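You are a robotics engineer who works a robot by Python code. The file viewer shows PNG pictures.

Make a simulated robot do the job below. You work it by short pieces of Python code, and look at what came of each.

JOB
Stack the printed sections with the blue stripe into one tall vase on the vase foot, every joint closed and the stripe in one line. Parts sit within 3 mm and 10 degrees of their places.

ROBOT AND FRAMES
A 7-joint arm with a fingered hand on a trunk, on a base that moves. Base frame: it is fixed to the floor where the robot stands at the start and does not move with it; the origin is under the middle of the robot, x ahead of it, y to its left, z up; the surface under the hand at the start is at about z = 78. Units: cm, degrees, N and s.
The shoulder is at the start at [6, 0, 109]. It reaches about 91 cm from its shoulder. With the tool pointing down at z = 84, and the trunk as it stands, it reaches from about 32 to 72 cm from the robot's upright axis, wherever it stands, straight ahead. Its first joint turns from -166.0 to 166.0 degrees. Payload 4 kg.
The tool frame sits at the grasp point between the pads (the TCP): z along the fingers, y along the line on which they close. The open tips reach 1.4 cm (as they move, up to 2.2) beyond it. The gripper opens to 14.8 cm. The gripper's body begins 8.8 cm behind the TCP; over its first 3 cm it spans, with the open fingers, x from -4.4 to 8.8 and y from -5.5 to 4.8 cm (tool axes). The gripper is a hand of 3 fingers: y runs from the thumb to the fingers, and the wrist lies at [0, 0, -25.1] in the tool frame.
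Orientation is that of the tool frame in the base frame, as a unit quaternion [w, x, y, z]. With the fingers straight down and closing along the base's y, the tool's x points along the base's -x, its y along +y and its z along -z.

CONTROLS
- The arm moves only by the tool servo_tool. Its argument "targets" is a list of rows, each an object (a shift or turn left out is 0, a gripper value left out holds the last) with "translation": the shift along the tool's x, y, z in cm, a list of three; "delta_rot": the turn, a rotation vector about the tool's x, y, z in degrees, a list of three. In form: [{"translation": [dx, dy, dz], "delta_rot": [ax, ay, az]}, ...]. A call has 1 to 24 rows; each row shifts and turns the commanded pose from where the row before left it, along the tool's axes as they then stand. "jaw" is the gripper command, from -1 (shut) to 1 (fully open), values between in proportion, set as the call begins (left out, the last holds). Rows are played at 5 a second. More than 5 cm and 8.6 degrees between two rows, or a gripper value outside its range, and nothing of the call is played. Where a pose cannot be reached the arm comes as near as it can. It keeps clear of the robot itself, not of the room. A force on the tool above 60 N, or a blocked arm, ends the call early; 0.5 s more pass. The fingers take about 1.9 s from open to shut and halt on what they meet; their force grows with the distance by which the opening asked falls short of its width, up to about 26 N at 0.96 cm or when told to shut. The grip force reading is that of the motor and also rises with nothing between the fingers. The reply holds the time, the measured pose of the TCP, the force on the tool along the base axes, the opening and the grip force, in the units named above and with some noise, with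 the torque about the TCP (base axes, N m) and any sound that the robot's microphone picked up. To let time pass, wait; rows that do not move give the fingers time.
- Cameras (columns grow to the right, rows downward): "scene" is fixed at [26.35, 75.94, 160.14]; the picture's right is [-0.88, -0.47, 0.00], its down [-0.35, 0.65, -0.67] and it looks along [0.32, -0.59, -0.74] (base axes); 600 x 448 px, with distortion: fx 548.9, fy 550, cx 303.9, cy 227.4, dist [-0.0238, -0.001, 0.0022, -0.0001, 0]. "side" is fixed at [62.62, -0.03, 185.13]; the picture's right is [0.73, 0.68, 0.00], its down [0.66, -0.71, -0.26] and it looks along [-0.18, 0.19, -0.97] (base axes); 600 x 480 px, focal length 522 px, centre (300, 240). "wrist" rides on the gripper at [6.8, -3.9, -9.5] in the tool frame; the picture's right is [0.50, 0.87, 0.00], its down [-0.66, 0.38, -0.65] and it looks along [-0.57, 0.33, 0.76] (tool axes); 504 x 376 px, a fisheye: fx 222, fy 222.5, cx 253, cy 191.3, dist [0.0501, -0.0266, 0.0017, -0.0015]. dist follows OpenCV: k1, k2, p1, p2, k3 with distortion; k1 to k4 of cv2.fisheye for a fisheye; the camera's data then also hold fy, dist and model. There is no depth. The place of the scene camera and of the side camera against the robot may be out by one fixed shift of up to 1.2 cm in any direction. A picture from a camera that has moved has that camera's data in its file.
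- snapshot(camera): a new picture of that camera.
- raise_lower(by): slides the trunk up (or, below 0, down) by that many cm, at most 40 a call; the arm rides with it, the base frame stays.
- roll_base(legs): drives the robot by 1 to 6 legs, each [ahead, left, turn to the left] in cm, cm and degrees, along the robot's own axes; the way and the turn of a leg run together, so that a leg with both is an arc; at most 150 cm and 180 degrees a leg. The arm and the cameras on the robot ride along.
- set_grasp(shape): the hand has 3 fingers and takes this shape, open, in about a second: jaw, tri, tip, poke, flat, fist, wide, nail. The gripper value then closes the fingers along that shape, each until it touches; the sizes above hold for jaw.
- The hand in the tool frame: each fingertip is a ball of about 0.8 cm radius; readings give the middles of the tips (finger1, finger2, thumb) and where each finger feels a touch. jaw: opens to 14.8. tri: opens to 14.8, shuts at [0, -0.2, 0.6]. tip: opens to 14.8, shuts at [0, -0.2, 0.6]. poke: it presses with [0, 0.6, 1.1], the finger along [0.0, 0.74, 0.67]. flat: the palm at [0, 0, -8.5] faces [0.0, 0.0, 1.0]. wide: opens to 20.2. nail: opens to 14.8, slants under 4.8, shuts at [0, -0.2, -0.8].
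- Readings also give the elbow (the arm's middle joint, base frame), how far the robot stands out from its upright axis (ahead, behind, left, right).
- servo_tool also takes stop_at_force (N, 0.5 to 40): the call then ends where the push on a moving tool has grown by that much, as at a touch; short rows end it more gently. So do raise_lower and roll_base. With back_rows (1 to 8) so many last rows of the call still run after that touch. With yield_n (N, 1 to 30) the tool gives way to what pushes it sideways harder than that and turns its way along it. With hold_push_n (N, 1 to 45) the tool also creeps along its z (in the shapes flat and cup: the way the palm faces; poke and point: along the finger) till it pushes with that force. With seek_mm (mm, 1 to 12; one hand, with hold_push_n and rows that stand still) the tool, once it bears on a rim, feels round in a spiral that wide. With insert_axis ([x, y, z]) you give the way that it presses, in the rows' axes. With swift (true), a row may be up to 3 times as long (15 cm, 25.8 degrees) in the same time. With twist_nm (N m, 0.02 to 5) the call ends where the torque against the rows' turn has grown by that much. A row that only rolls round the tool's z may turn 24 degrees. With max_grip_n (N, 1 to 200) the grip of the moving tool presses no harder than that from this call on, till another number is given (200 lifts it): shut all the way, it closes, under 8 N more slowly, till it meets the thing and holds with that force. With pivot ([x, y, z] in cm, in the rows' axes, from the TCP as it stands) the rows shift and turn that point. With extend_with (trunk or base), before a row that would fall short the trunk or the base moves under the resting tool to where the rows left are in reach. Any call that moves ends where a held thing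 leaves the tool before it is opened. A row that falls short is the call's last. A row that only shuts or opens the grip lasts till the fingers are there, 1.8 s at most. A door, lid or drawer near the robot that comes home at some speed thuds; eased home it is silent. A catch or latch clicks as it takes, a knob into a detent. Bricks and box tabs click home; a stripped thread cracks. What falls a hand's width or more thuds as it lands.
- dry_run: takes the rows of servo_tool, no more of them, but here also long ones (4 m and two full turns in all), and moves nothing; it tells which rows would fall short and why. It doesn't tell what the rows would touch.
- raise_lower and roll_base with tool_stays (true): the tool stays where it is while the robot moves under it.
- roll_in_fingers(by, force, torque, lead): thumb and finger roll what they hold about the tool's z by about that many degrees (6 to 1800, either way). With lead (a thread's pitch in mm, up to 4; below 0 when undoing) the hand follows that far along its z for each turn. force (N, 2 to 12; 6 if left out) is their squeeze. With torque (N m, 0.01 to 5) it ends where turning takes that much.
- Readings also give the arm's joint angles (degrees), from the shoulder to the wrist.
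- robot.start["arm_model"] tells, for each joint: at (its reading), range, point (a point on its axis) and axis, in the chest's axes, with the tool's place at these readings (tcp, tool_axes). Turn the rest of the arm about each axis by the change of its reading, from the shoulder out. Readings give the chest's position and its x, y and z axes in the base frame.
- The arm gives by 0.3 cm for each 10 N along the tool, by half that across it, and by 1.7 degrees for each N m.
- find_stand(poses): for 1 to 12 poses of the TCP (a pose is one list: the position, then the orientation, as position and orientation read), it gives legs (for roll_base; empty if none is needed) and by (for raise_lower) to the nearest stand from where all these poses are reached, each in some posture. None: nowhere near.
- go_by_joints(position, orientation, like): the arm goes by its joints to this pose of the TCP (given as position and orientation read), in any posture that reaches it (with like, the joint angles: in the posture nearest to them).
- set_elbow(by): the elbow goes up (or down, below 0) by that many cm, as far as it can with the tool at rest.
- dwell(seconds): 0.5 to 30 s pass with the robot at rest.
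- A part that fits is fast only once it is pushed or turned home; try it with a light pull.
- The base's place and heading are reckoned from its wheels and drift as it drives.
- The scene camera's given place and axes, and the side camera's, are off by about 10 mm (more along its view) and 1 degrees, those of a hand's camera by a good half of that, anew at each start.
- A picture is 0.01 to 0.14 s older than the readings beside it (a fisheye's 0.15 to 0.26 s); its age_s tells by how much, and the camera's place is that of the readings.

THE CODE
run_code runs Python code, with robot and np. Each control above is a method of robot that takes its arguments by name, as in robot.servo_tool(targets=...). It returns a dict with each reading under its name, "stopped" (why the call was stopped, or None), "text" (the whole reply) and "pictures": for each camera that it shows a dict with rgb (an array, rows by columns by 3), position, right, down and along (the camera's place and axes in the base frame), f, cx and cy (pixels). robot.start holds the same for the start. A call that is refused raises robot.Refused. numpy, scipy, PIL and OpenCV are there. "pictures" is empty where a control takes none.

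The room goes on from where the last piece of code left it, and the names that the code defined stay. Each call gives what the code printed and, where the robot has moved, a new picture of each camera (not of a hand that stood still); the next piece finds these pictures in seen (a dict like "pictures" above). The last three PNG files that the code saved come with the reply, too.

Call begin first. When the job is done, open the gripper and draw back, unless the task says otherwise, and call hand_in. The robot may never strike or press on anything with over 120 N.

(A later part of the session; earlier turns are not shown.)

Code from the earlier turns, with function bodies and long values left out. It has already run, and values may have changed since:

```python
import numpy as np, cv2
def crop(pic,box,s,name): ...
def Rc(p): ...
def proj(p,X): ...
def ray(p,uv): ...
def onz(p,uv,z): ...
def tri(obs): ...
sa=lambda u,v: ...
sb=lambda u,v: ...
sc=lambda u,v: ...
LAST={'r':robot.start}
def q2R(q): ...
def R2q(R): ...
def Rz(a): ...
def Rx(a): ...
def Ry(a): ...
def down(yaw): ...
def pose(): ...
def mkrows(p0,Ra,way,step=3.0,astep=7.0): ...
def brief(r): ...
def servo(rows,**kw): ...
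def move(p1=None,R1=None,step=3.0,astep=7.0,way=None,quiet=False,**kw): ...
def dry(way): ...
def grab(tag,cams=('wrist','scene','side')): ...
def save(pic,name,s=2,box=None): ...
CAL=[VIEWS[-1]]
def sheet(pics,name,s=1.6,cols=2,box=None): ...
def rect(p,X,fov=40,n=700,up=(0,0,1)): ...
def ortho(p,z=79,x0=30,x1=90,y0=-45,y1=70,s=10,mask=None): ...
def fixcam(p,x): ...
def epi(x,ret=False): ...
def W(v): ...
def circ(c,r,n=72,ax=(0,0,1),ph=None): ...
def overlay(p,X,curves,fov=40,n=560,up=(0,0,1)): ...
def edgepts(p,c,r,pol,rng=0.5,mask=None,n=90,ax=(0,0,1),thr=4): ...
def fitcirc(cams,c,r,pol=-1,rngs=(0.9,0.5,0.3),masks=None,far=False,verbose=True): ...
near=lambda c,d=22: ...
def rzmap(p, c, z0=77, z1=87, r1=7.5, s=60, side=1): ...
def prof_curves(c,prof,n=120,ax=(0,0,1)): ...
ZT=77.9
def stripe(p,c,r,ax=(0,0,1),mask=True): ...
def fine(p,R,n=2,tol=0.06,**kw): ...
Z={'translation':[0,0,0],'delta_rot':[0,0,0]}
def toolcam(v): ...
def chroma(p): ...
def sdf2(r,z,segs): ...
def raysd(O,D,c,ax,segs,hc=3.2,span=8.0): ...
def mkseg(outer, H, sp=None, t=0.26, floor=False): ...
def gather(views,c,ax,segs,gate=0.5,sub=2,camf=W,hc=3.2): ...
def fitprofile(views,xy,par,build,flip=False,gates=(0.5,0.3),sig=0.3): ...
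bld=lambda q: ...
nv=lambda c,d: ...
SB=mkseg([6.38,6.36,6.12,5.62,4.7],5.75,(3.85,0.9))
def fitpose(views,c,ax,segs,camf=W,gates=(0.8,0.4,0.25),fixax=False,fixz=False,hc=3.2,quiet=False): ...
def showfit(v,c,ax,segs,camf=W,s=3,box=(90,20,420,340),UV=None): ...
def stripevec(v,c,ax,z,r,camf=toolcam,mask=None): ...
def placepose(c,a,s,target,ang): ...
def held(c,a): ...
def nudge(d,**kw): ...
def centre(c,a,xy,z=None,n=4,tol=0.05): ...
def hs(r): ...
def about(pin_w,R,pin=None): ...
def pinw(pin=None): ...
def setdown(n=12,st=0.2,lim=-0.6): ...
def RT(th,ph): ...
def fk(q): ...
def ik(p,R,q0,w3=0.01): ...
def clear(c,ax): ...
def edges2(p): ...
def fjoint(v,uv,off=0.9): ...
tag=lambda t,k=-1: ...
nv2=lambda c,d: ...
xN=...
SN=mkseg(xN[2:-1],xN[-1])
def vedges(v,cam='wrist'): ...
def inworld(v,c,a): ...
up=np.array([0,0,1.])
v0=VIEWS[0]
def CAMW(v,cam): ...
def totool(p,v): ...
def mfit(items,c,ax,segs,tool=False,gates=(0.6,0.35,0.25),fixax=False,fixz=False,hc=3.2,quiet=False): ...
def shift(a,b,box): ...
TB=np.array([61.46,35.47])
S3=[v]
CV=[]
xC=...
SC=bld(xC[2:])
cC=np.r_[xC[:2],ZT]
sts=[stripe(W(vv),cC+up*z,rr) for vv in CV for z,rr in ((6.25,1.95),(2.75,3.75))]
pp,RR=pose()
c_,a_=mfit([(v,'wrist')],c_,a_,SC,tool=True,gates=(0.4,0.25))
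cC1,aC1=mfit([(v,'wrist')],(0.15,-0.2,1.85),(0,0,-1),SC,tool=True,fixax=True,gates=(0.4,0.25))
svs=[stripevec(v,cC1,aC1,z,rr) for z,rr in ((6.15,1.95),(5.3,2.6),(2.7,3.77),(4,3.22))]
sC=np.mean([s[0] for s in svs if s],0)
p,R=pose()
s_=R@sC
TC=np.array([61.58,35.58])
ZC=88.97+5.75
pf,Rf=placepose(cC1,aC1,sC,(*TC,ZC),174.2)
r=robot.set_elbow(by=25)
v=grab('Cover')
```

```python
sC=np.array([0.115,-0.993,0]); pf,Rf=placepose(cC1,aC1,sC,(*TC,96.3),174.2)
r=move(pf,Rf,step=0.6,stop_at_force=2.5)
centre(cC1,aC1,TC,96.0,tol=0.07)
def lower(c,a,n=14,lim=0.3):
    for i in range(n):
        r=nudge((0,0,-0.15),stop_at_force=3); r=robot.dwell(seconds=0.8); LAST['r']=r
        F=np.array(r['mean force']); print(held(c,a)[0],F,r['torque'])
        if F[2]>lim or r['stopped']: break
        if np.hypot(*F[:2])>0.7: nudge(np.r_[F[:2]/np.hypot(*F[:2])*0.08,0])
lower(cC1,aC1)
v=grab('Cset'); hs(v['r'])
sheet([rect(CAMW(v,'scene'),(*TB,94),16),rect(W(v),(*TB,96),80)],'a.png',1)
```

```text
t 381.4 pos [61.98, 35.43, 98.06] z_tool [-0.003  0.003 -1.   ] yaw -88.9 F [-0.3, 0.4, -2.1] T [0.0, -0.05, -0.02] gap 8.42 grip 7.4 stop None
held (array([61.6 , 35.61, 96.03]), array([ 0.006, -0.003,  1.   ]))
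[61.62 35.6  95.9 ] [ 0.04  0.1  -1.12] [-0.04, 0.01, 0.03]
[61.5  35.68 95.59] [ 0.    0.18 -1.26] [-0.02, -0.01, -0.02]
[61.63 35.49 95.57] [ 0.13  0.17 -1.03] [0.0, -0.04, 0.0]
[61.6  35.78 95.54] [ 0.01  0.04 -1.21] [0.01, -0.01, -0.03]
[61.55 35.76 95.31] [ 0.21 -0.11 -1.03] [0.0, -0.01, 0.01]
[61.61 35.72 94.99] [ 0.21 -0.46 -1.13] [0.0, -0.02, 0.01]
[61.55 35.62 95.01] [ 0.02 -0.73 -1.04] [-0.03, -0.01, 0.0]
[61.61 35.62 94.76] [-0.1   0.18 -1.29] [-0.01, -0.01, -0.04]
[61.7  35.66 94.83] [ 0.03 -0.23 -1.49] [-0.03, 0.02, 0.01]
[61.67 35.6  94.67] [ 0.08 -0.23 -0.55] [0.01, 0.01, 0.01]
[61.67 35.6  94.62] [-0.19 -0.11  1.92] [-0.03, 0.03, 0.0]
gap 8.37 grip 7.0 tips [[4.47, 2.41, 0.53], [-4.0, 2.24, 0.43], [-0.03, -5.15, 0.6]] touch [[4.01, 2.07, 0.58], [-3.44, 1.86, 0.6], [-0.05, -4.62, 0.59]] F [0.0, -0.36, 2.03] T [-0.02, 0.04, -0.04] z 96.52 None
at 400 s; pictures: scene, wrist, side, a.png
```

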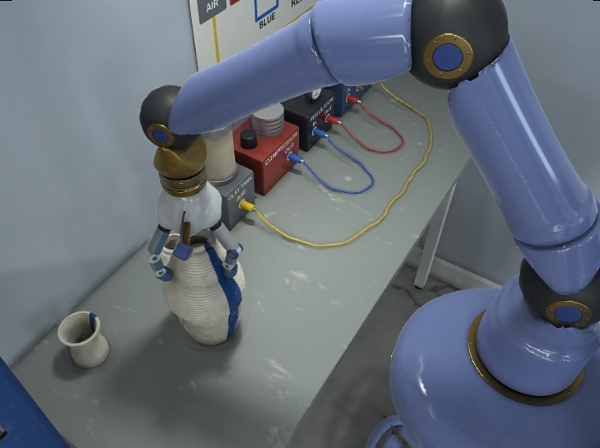

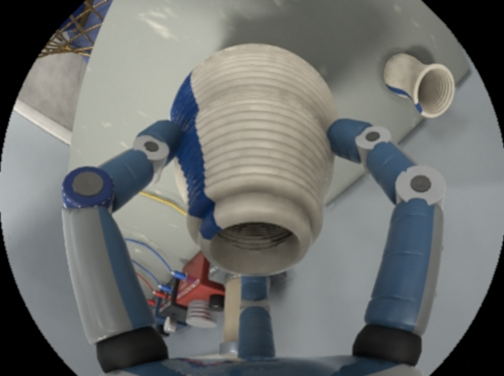

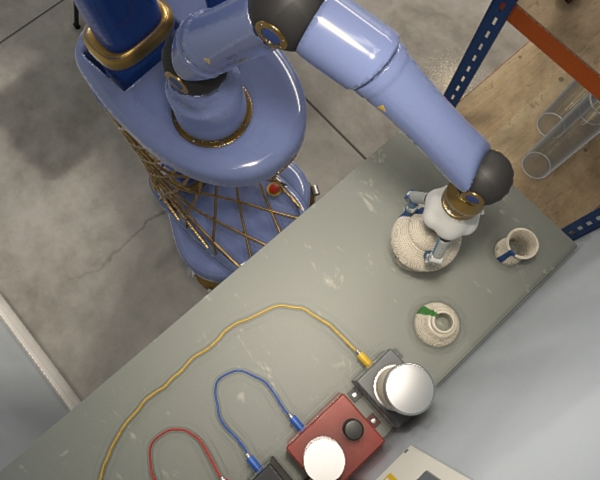

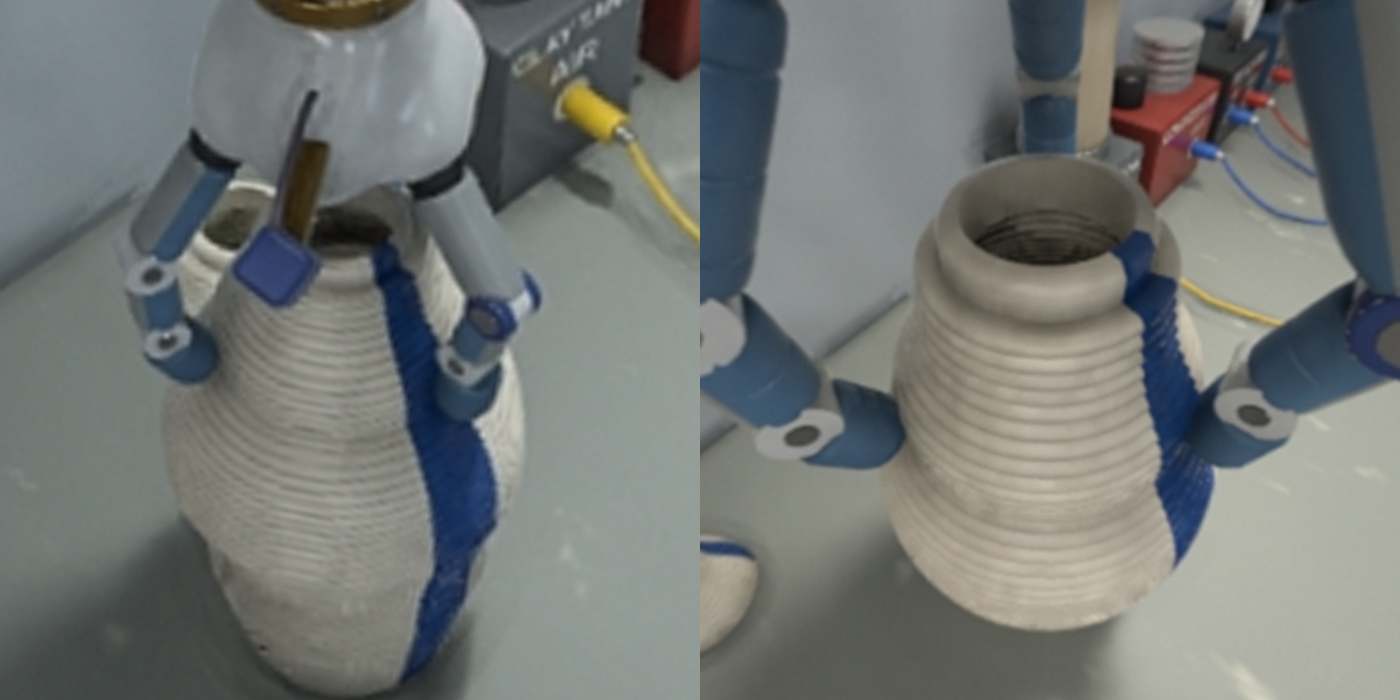

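```python
for j in (0.1,0.15,0.2,0.3,0.7):
    r=servo([Z]*3,jaw=j); print(j,r['finger_gap'],r['mean force'])
p,R=pose(); r=move(p+[0,0,11],R,step=1.5,stop_at_force=3)
r=servo([Z]*2,jaw=1)
vb=grab('s4pre'); mfit([(vb,'wrist')],(61.62,35.6,94.66),up,SC,fixax=True,gates=(0.3,0.2))
r=robot.roll_base(legs=[[3,4,0]]); LAST['r']=r; print(r['robot x, y, heading'],r['stopped'])
S4=[]
for pp,y in [((61.5,35.5,108),-90),((61.5,35.5,108),-170),((61.5,35.5,108),-10)]:
    r=move(pp,down(y),astep=8); S4.append(grab('s4'))
r=robot.set_elbow(by=25); LAST['r']=r; print(r['joint angles'])
def shiftseg(S,dz): return [(a+dz,b,c+dz,d,t) for a,b,c,d,t in S]
SBC=SB+shiftseg(SC,5.7)
for vv in S4: mfit([(vv,'wrist')],(61.62,35.6,88.97),up,SBC,fixax=True,gates=(0.5,0.25),hc=5)
for vv in S4: print(np.round(fitcirc([W(vv)],(61.62,35.6,100.7),1.7,pol=1,rngs=(0.4,0.2),verbose=False),2))
top=fitcirc([W(vv) for vv in S4],(61.62,35.6,100.7),1.7,pol=1,rngs=(0.4,0.2))
sheet([overlay(W(vv),(61.6,35.6,98),prof_curves((*top[:2],94.66),[(6.1,1.7),(5.3,2.81),(-5,6.38)],60),50,600) for vv in S4],'a.png',1,3)
```

```text
0.1 8.38 [0.19, -0.05, 2.47]
0.15 8.7 [-0.21, -0.18, 1.69]
0.2 8.84 [-0.15, -0.09, 0.26]
0.3 9.63 [-0.2, -0.05, -0.04]
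0.7 12.47 [0.22, -0.21, 0.15]
t 409.4 pos [61.82, 35.39, 107.16] z_tool [-0.004  0.004 -1.   ] yaw -88.9 F [-0.1, 0.1, -0.5] T [0.0, 0.03, 0.04] gap 12.47 grip 0.1 stop None
c [61.02 36.54 96.37] ax [0. 0. 1.] n [93] med 0.024
[10.83, 29.63, -0.3] None
t 413.2 pos [61.54, 35.46, 108.09] z_tool [ 0.006 -0.003 -1.   ] yaw -90.2 F [-0.2, -0.1, 0.4] T [0.01, 0.04, -0.02] gap 14.73 grip 0.0 stop None
t 416.1 pos [61.45, 35.39, 107.84] z_tool [-0.006 -0.001 -1.   ] yaw -169.8 F [0.9, 0.3, 0.5] T [-0.03, -0.02, 0.01] gap 14.73 grip 0.1 stop None
t 420.9 pos [61.48, 35.58, 108.0] z_tool [ 0.     0.004 -1.   ] yaw -10.1 F [0.1, 0.1, -0.1] T [0.02, -0.02, 0.03] gap 14.73 grip 0.0 stop None
[4.2, 17.1, 15.3, 92.2, -4.5, 71.2, -68.2]
c [61.72 35.58 88.99] ax [0. 0. 1.] n [248] med 0.021
c [61.49 35.59 89.03] ax [0. 0. 1.] n [291] med 0.023
c [61.69 35.57 89.16] ax [0. 0. 1.] n [261] med 0.023
[ 57.55  41.97 117.24   0.  ]
[ 67.01  40.58 117.04   0.  ]
[ 54.6   32.77 117.31   0.  ]
[ 61.59  35.68 101.19   1.72] n 264 med 0.028
at 422 s; pictures: scene, wrist, side, a.png
```

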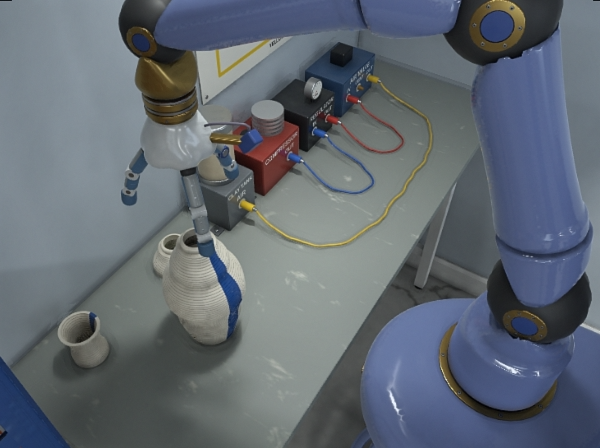

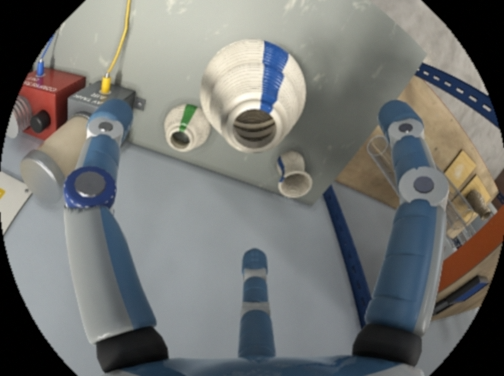

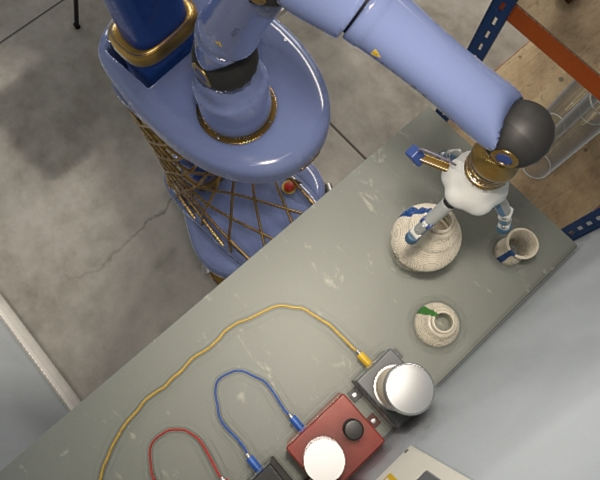

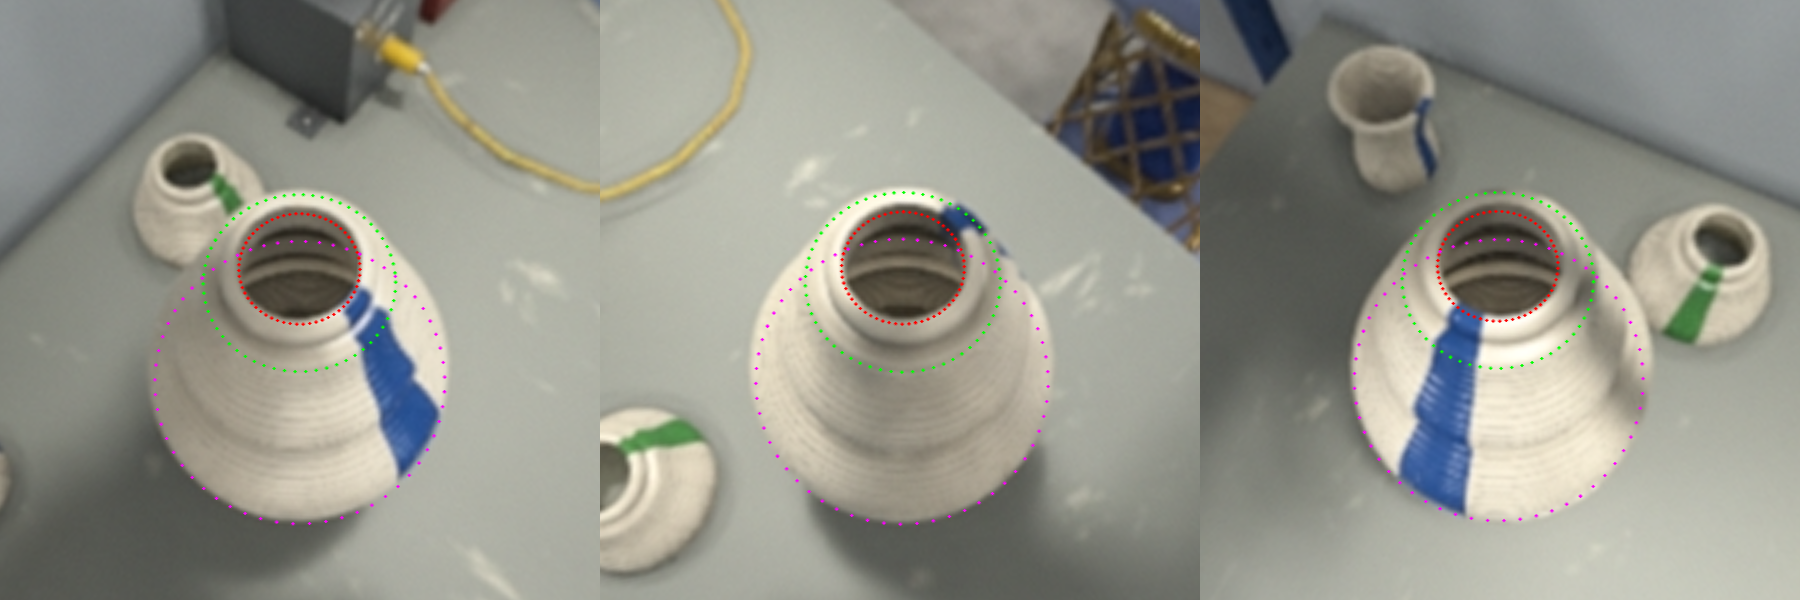

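```python
t0=fitcirc([W(vv) for vv in CV],(61.07,52.84,84.1),1.7,pol=1,rngs=(0.4,0.2))
tb=fitcirc([W(vv) for vv in S3[1:]],(61.65,35.6,95.5),3.3,pol=1,rngs=(0.4,0.2))
print('cone lip height',t0[2]-ZT,'implied base',top[2]-(t0[2]-ZT),'bowl lip top',tb[2])
ZC0=top[2]-(t0[2]-ZT)
sheet([rect(CAMW(S4[-1],'scene'),(*TB,90),17,900),rect(CAMW(S4[1],'scene'),(*TB,90),17,900)],'a.png',0.9)
```

```text
[61.11 52.81 83.96  1.76] n 255 med 0.024
[61.69 35.61 95.93  3.27] n 246 med 0.05
cone lip height 6.058075692573453 implied base 95.12801758407745 bowl lip top 95.9310115521135
at 422 s; pictures: a.png
```

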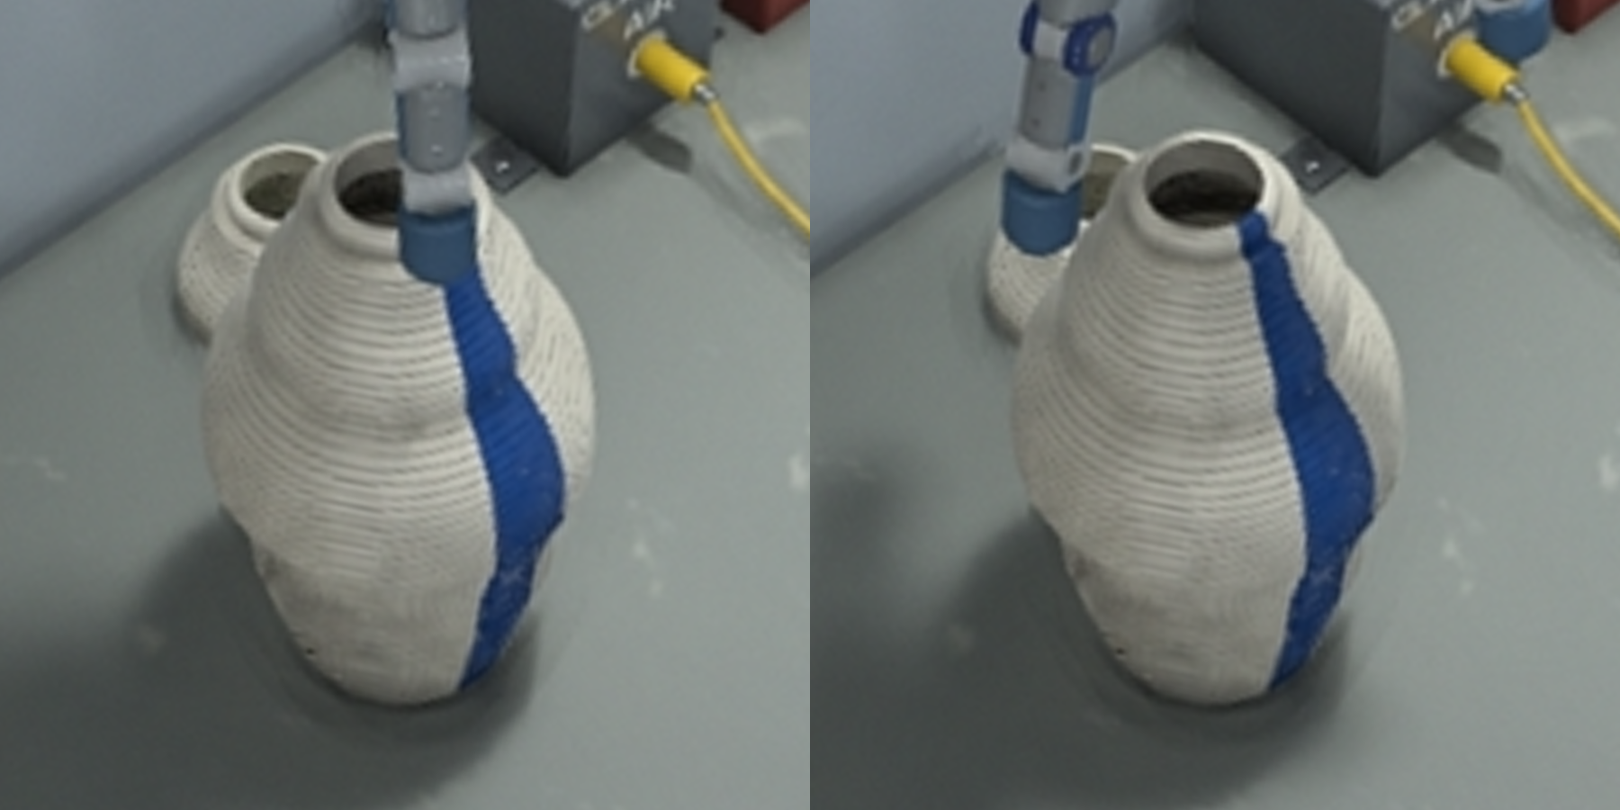

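```python
print(np.round(onz(W(CV[2]),[(135,250),(200,256),(300,264)],ZT),1), np.round(onz(CAMW(v0,'side'),[(440,383),(500,320),(575,246)],ZT),1))
r=servo([Z]*3,jaw=0.45)
print(dry([((70,47,108),down(25)),((76.2,49.5,100),down(25)),((76.2,49.5,82.7),down(25))]))
r=move(way=[((70,47,108),down(25)),((75,49.5,104),down(25))],step=2)
r=robot.set_elbow(by=25); LAST['r']=r
NV=[]
for z in (95,89):
    r=move((76.2,49.5,z),down(25),step=1.5,stop_at_force=4); NV.append(grab('neck')); print(r['elbow'],r['joint angles'])
cN,aN=mfit([(v,'wrist') for v in NV],(*xN[:2],ZT),up,SN,fixax=True,fixz=True)
sheet([showfit(vv,cN,aN,SN,s=4,box=(170,30,340,200)) for vv in NV],'a.png',1,2)
```

```text
[[83.3 32.7 77.9]
 [83.9 44.3 77.9]
 [86.5 60.9 77.9]] [[82.9 18.8 77.9]
 [84.  36.9 77.9]
 [86.  60.4 77.9]]
every row is in reach
fingertips at the last pose, as now bent (base frame): [[70.2, 50.1, 82.1], [79.8, 54.6, 82.2], [79.0, 43.9, 82.2]]
t 426.7 pos [75.12, 49.51, 104.0] z_tool [ 0.007 -0.003 -1.   ] yaw 25.3 F [0.8, 0.1, 0.5] T [0.01, 0.0, 0.02] gap 10.84 grip 0.1 stop None
t 431.2 pos [76.03, 49.55, 95.04] z_tool [ 0.001 -0.006 -1.   ] yaw 24.8 F [-0.3, 0.6, 0.5] T [0.0, -0.01, -0.01] gap 10.84 grip 0.0 stop None
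[46.34, 36.74, 123.98] [-11.3, 57.7, 19.8, 47.4, -17.2, 77.2, -89.1]
t 434.6 pos [76.19, 49.71, 89.1] z_tool [-0.007  0.005 -1.   ] yaw 25.0 F [0.0, 0.9, 0.2] T [-0.02, -0.04, 0.0] gap 10.84 grip 0.0 stop None
[47.63, 36.45, 121.83] [-11.0, 61.7, 19.3, 50.4, -17.7, 70.5, -88.8]
c [76.44 49.66 77.9 ] ax [0. 0. 1.] n [248 311] med 0.04
at 435 s; pictures: scene, wrist, side, a.png
```

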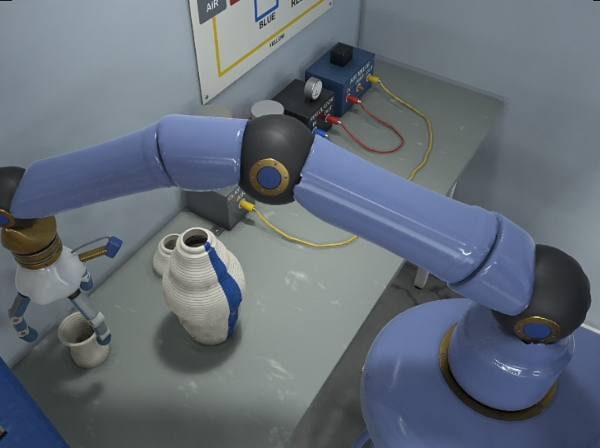

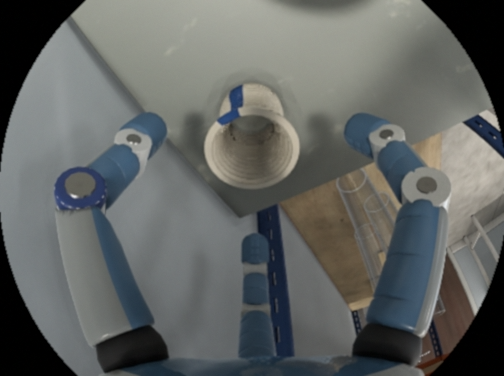

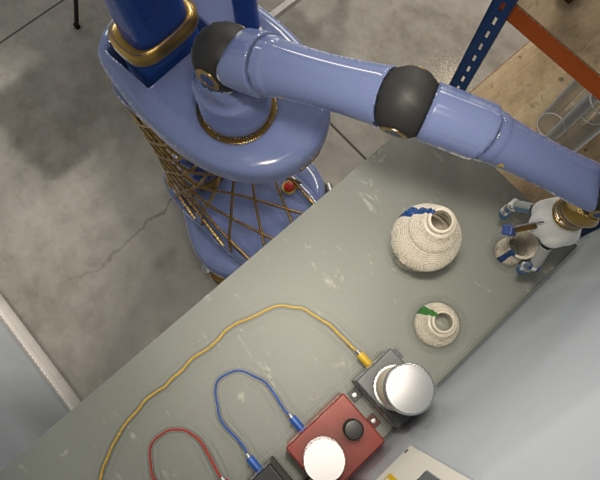

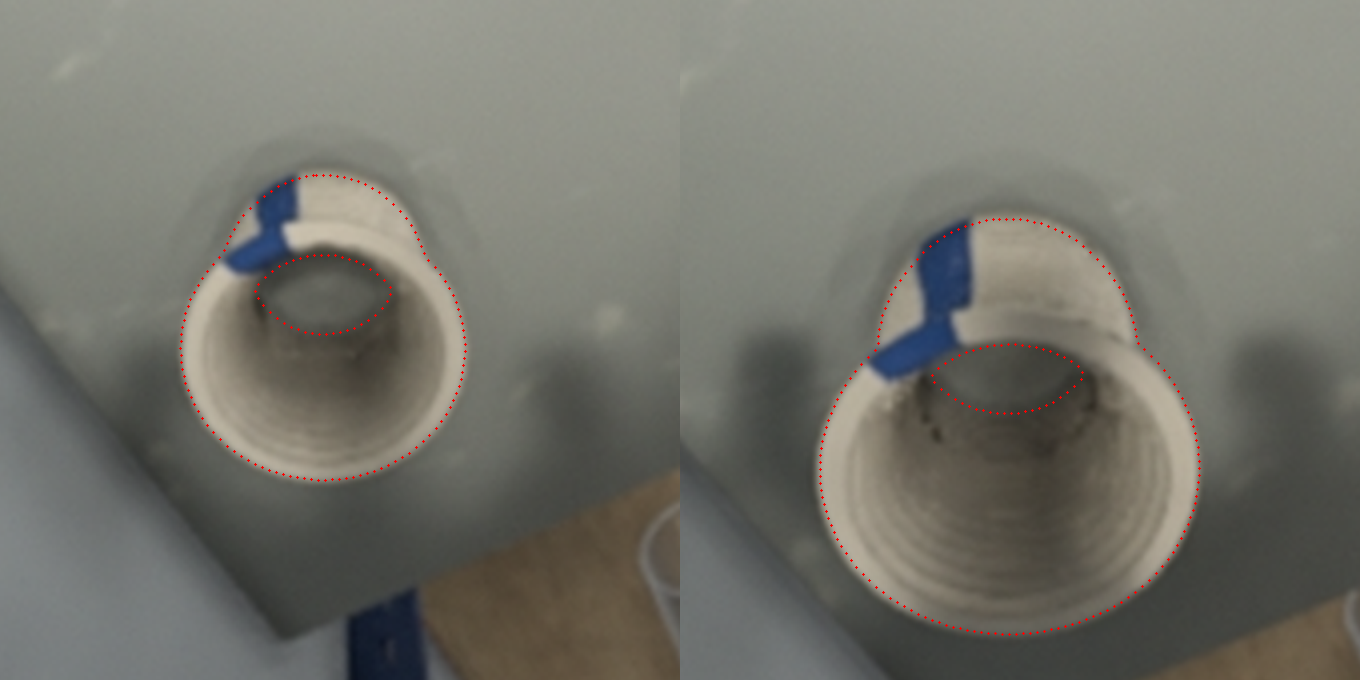

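```python
print([stripe(W(v),cN+up*7.5,2.95) for v in NV])
r=move((*cN[:2],82.7),down(25),step=1,stop_at_force=3); print(r['elbow'])
v=grab('neck2'); pp,RR=pose(); c_,a_=mfit([(v,'wrist')],RR.T@(cN-pp),RR.T@up,SN,tool=True,fixax=True,gates=(0.4,0.25))
if np.hypot(*c_[:2])>0.1: nudge(RR@np.r_[c_[:2]*0.8,0])
r=servo([Z]*10,jaw=-1,max_grip_n=6); hs(r)
vN0=grab('ngrip'); pp,RR=pose(); cN0,aN0=mfit([(vN0,'wrist')],(0,0,c_[2]),RR.T@up,SN,tool=True,gates=(0.4,0.25)); print(RR.T@up,pp)
r=nudge((0,0,3),step=0.5)
v=grab('nlift'); hs(v['r']); cN1,aN1=mfit([(v,'wrist')],cN0,aN0,SN,tool=True,gates=(0.6,0.4,0.25))
sheet([showfit(vN0,cN0,aN0,SN,toolcam,box=(140,70,370,320)),showfit(v,cN1,aN1,SN,toolcam,box=(140,70,370,320))],'a.png',1,2)
```

```text
[(np.float64(-95.5), np.float64(26.5)), (np.float64(-94.2), np.float64(27.0))]
t 438.1 pos [76.59, 49.54, 82.67] z_tool [ 0.002 -0.002 -1.   ] yaw 25.0 F [0.5, 0.7, 0.1] T [-0.03, 0.02, 0.0] gap 10.84 grip 0.1 stop None
[48.59, 36.86, 118.69]
c [0.12 0.07 4.8 ] ax [-0.002 -0.002 -1.   ] n [299] med 0.056
gap 4.52 grip 5.5 tips [[2.7, 1.46, 0.5], [-2.59, 1.36, 0.52], [-0.03, -3.03, 0.6]] touch [[2.19, 1.29, 0.61], [-2.06, 1.19, 0.61], [-0.04, -2.43, 0.56]] F [-0.11, 0.19, 0.05] T [0.0, 0.0, 0.0] z 82.62 None
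c [0.12 0.1  4.92] ax [-0.036  0.016 -0.999] n [237] med 0.026
[-0.00152117 -0.00238583 -0.999996  ] [76.55 49.55 82.64]
gap 4.46 grip 6.2 tips [[2.7, 1.46, 0.5], [-2.61, 1.56, 0.56], [0.01, -3.02, 0.41]] touch [[2.19, 1.45, 0.56], [-2.12, 1.32, 0.56], [0.01, -2.43, 0.53]] F [-0.02, -0.05, -1.24] T [-0.01, -0.06, -0.01] z 85.56 None
c [ 0.04 -0.14  4.81] ax [-0.041  0.038 -0.998] n [196] med 0.021
at 447 s; pictures: scene, wrist, side, a.png
```

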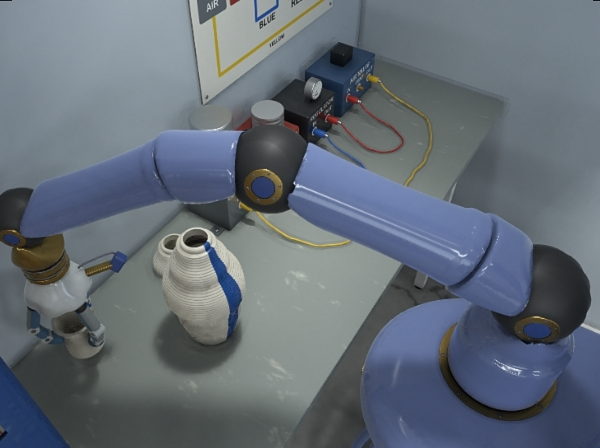

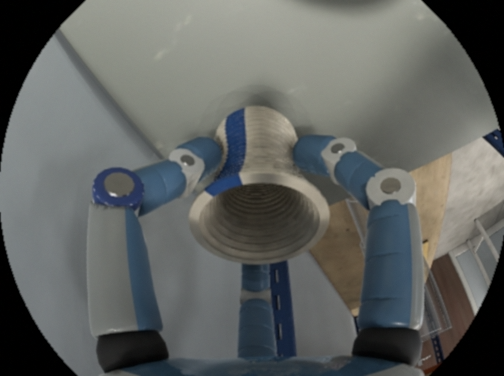

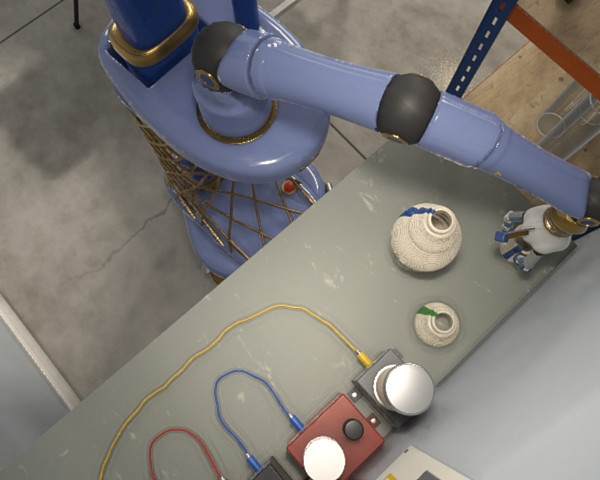

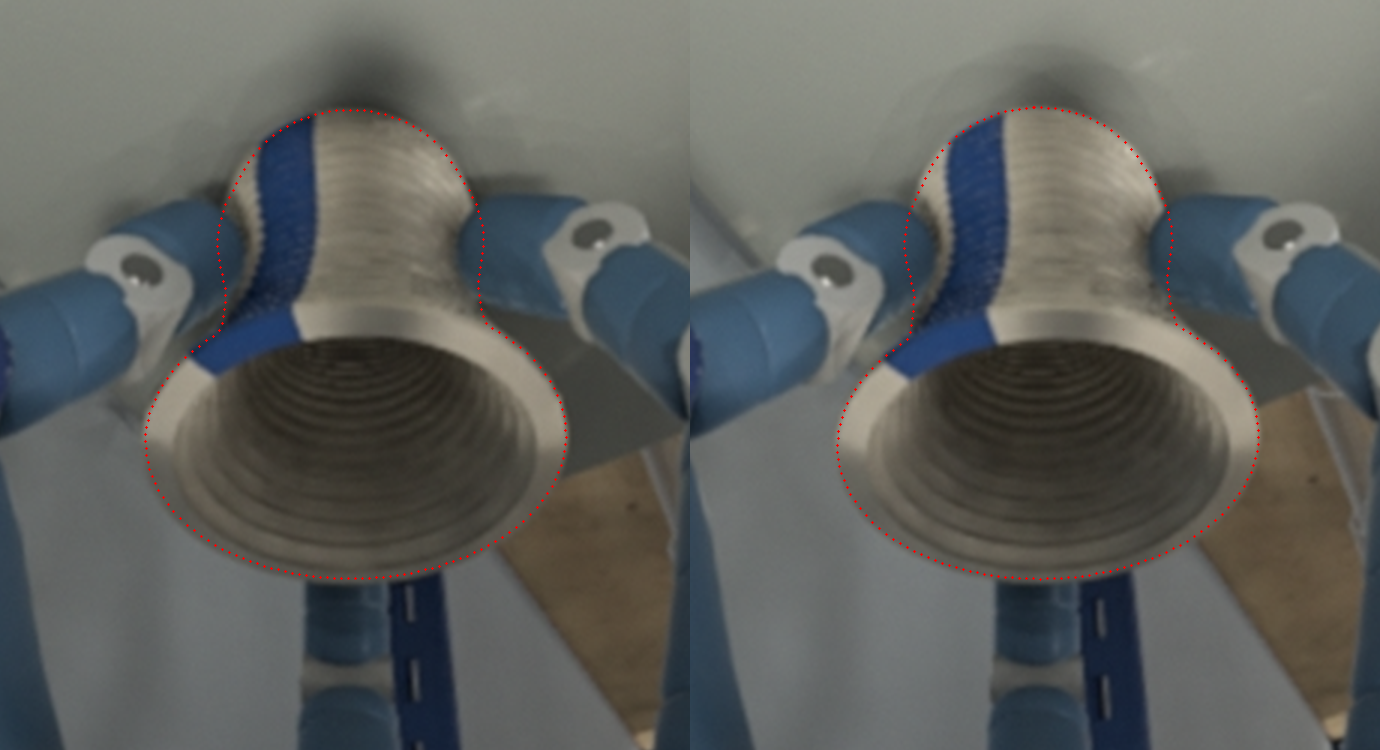

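```python
cN1=np.array([0.01,-0.08,4.72]); aN1=np.array([-0.006,0.02,-1]); aN1/=np.linalg.norm(aN1)
svs=[stripevec(v,cN1,aN1,z,rr) for z,rr in ((7.5,2.95),(1.5,2.9),(3,2.55))]; print(svs)
sN=np.mean([s[0] for s in svs if s],0); p,R=pose()
TN=np.array([61.6,35.62]); ZN=94.7+5.34
pf,Rf=placepose(cN1,aN1,sN,(*TN,ZN),174.2); print(pf)
r=move(way=[(p+[-1,0,8],R),(np.r_[72,49,109],R)],step=2)
r=move(way=[(np.r_[60,48,109],Rf),(np.r_[52,36,108],Rf)],step=2,astep=6)
r=robot.set_elbow(by=25); LAST['r']=r
v=grab('Nside'); hs(v['r'])
c_,a_=mfit([(v,'wrist')],cN1,aN1,SN,tool=True,gates=(0.4,0.25))
c_,a_=mfit([(v,'wrist'),(v,'scene'),(v,'side')],cN1,aN1,SN,tool=True,gates=(0.4,0.25))
sheet([showfit(v,cN1,aN1,SN,toolcam,box=(140,70,370,320)),showfit(v,*held(cN1,aN1),SN,lambda v:CAMW(v,'scene'),s=6,box=(200,140,325,265))],'a.png',1,2)
```

```text
[(array([ 0.47704474, -0.87864141, -0.0204351 ]), np.float64(28.5)), (array([-0.9809608 , -0.19419552,  0.00200185]), np.float64(38.0)), (array([-0.8526875 , -0.5223941 , -0.00533176]), np.float64(29.5))]
[ 61.60324662  35.64307127 104.76063101]
t 449.9 pos [71.82, 48.83, 108.96] z_tool [ 0.006  0.001 -1.   ] yaw 25.0 F [1.9, -0.3, -1.4] T [-0.02, 0.0, -0.02] gap 4.36 grip 6.5 stop None
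t 457.9 pos [52.29, 36.06, 108.4] z_tool [ 0.006 -0.019 -1.   ] yaw -135.8 F [0.4, -0.9, -1.2] T [0.05, 0.0, -0.01] gap 4.36 grip 5.9 stop None
gap 4.36 grip 6.4 tips [[2.67, 1.61, 0.66], [-2.55, 1.59, 0.68], [0.03, -3.0, 0.64]] touch [[2.21, 1.35, 0.67], [-2.15, 1.24, 0.59], [0.0, -2.33, 0.63]] F [0.43, -0.2, -1.32] T [0.0, -0.02, 0.0] z 108.41 None
c [0.06 0.04 4.82] ax [-0.035  0.017 -0.999] n [285] med 0.026
c [0.12 0.24 4.8 ] ax [-0.036 -0.024 -0.999] n [282  69  57] med 0.046
at 459 s; pictures: scene, wrist, side, a.png
```

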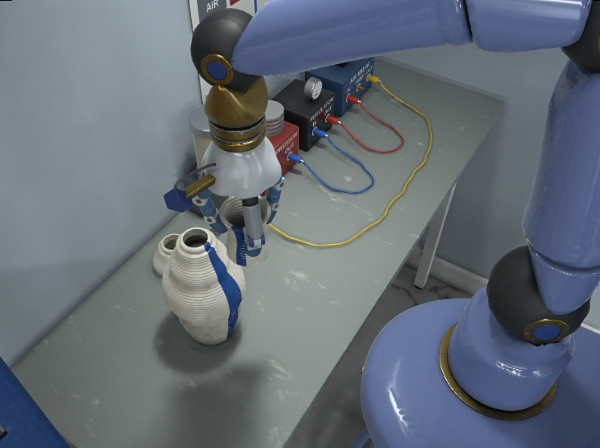

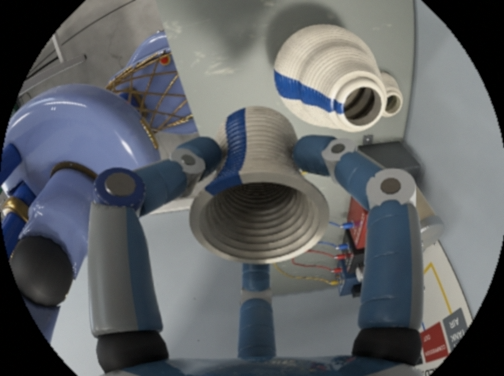

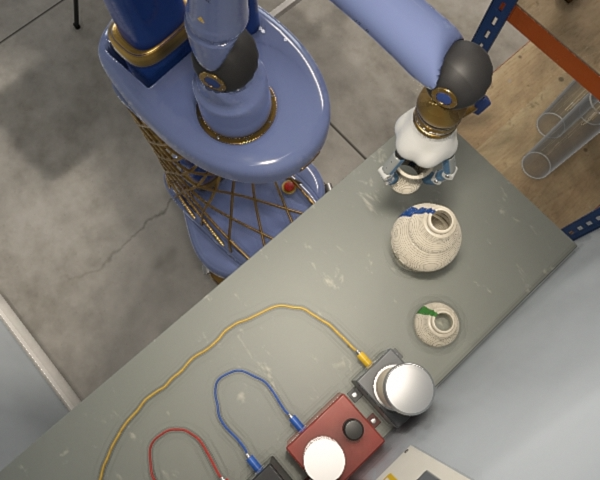

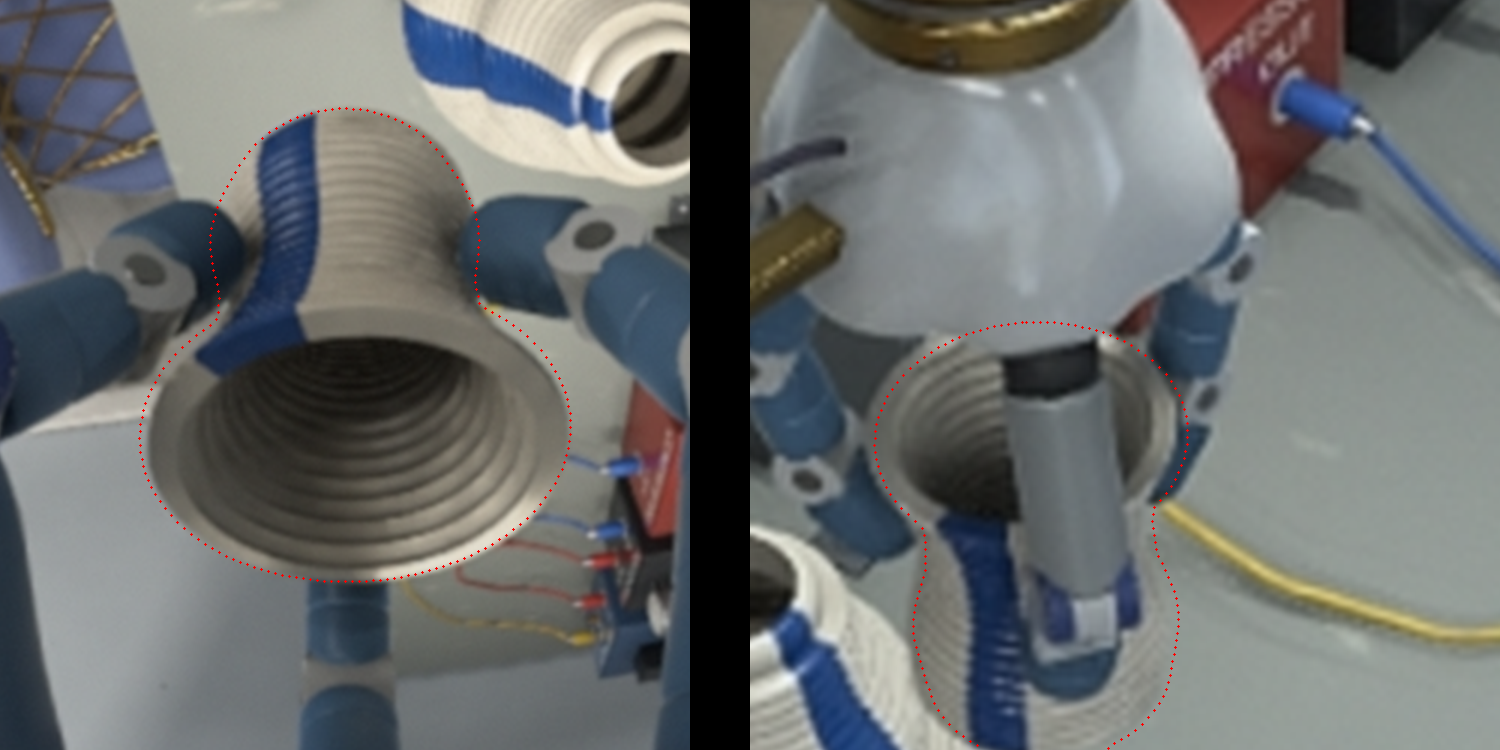

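```python
cN1=np.array([0.02,0.0,4.72]); aN1=np.array([0,0,-1.])
sv=stripevec(v,cN1,aN1,7.5,2.95); print(sv, stripevec(vN0,cN1,aN1,7.5,2.95))
a_w=np.radians(-94.8); s_prior=q2R(vN0['r']['orientation']).T@[np.cos(a_w),np.sin(a_w),0]; print(s_prior)
sN=(sv[0]+s_prior)/2
pf,Rf=placepose(cN1,aN1,sN,(*TN,ZN),174.2); print(pf)
r=move(way=[(np.r_[52,36,108.4],Rf),(np.r_[pf[:2],108.2],Rf)],step=1.5,astep=6)
r=robot.set_elbow(by=25); LAST['r']=r
r=move(pf+[0,0,1.9],Rf,step=0.6,stop_at_force=2.5)
centre(cN1,aN1,TN,101.5,tol=0.06)
v=grab('Nover'); hs(v['r']); mfit([(v,'wrist')],cN1,aN1,SN,tool=True,gates=(0.25,0.2))
sheet([rect(CAMW(v,'scene'),(*TN,101),12),rect(W(v),(*TN,103),70)],'a.png',1)
```

```text
(array([ 0.5      , -0.8660254,  0.       ]), np.float64(29.5)) (array([ 0.51802701, -0.85536426,  0.        ]), np.float64(29.0))
[ 0.4963409  -0.86812671  0.00131619]
[ 61.60815996  35.60174034 104.76      ]
t 463.1 pos [61.31, 35.51, 108.11] z_tool [ 0.002 -0.001 -1.   ] yaw -66.3 F [0.3, 0.0, -0.8] T [-0.02, -0.02, -0.02] gap 4.36 grip 6.3 stop None
t 464.6 pos [61.72, 35.67, 106.66] z_tool [ 0.004 -0.    -1.   ] yaw -65.9 F [0.2, 0.2, -0.6] T [0.01, -0.02, 0.03] gap 4.5 grip 5.8 stop None
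held (array([ 61.58,  35.65, 101.57]), array([-0.004,  0.   ,  1.   ]))
gap 4.5 grip 6.0 tips [[2.67, 1.61, 0.66], [-2.66, 1.61, 0.57], [-0.03, -2.9, 0.45]] touch [[2.2, 1.42, 0.6], [-2.08, 1.31, 0.66], [0.02, -2.42, 0.52]] F [0.18, 0.09, -1.23] T [-0.01, 0.0, 0.01] z 106.29 None
c [ 0.04 -0.24  4.76] ax [-0.025  0.061 -0.998] n [151] med 0.024
at 467 s; pictures: scene, wrist, side, a.png
```

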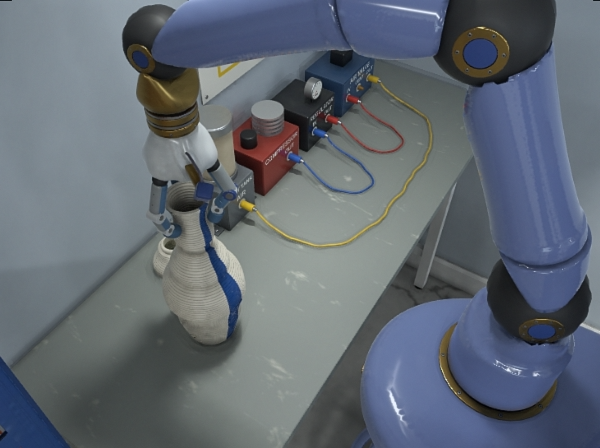

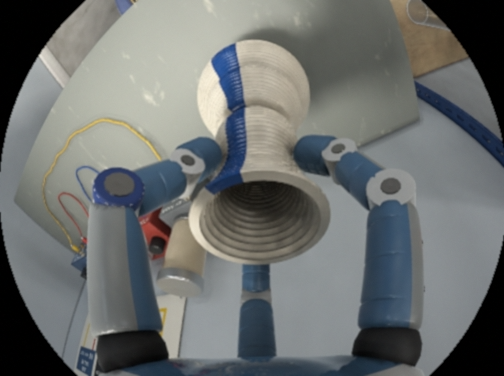

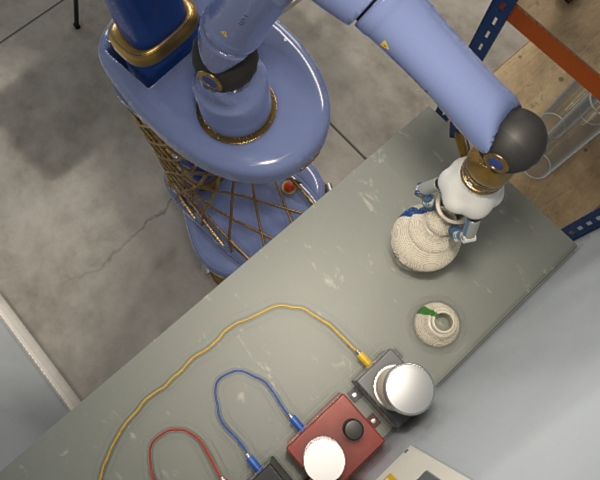

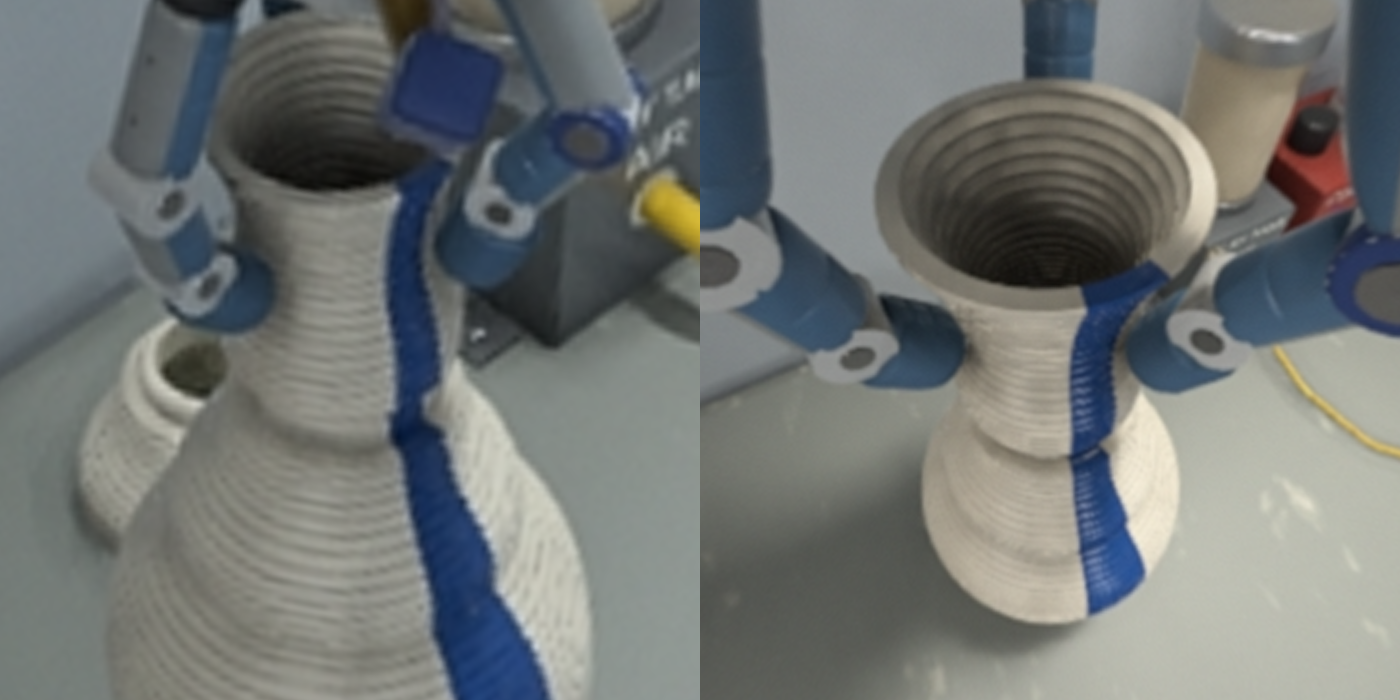

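```python
lower(cN1,aN1,n=16,lim=0.4)
v=grab('Nset'); hs(v['r'])
sheet([rect(CAMW(v,'scene'),(*TN,101),12),rect(W(v),(*TN,102),70)],'a.png',1)
```

```text
[ 61.65  35.61 101.35] [ 0.35 -0.02 -0.78] [0.04, -0.01, 0.01]
[ 61.59  35.6  101.17] [-0.1  -0.33 -1.06] [-0.01, -0.01, 0.01]
[ 61.55  35.66 101.01] [ 0.34 -0.01 -0.94] [0.0, -0.03, -0.02]
[ 61.63  35.63 100.79] [-0.23  0.06 -1.23] [0.01, 0.02, 0.01]
[ 61.56  35.47 100.73] [-0.08  0.06 -1.15] [0.01, 0.02, 0.0]
[ 61.57  35.68 100.59] [-0.66  0.23 -1.21] [0.01, -0.04, -0.01]
[ 61.53  35.57 100.46] [-0.36  0.09 -0.75] [-0.03, 0.01, -0.01]
[ 61.47  35.61 100.32] [ 0.08  0.08 -1.18] [0.01, 0.01, -0.01]
[ 61.52  35.59 100.02] [-0.14  0.38 -1.18] [-0.02, -0.01, 0.0]
[ 61.53  35.51 100.03] [ 0.02  0.02 -0.85] [0.03, 0.02, 0.02]
[61.56 35.59 99.93] [ 0.04 -0.16  0.79] [0.07, -0.05, 0.0]
gap 4.55 grip 6.1 tips [[2.66, 1.56, 0.61], [-2.58, 1.45, 0.58], [0.05, -3.03, 0.5]] touch [[2.2, 1.4, 0.62], [-2.09, 1.3, 0.55], [0.01, -2.42, 0.55]] F [0.32, 0.04, 0.7] T [0.04, 0.02, -0.02] z 104.65 None
at 483 s; pictures: scene, wrist, side, a.png
```

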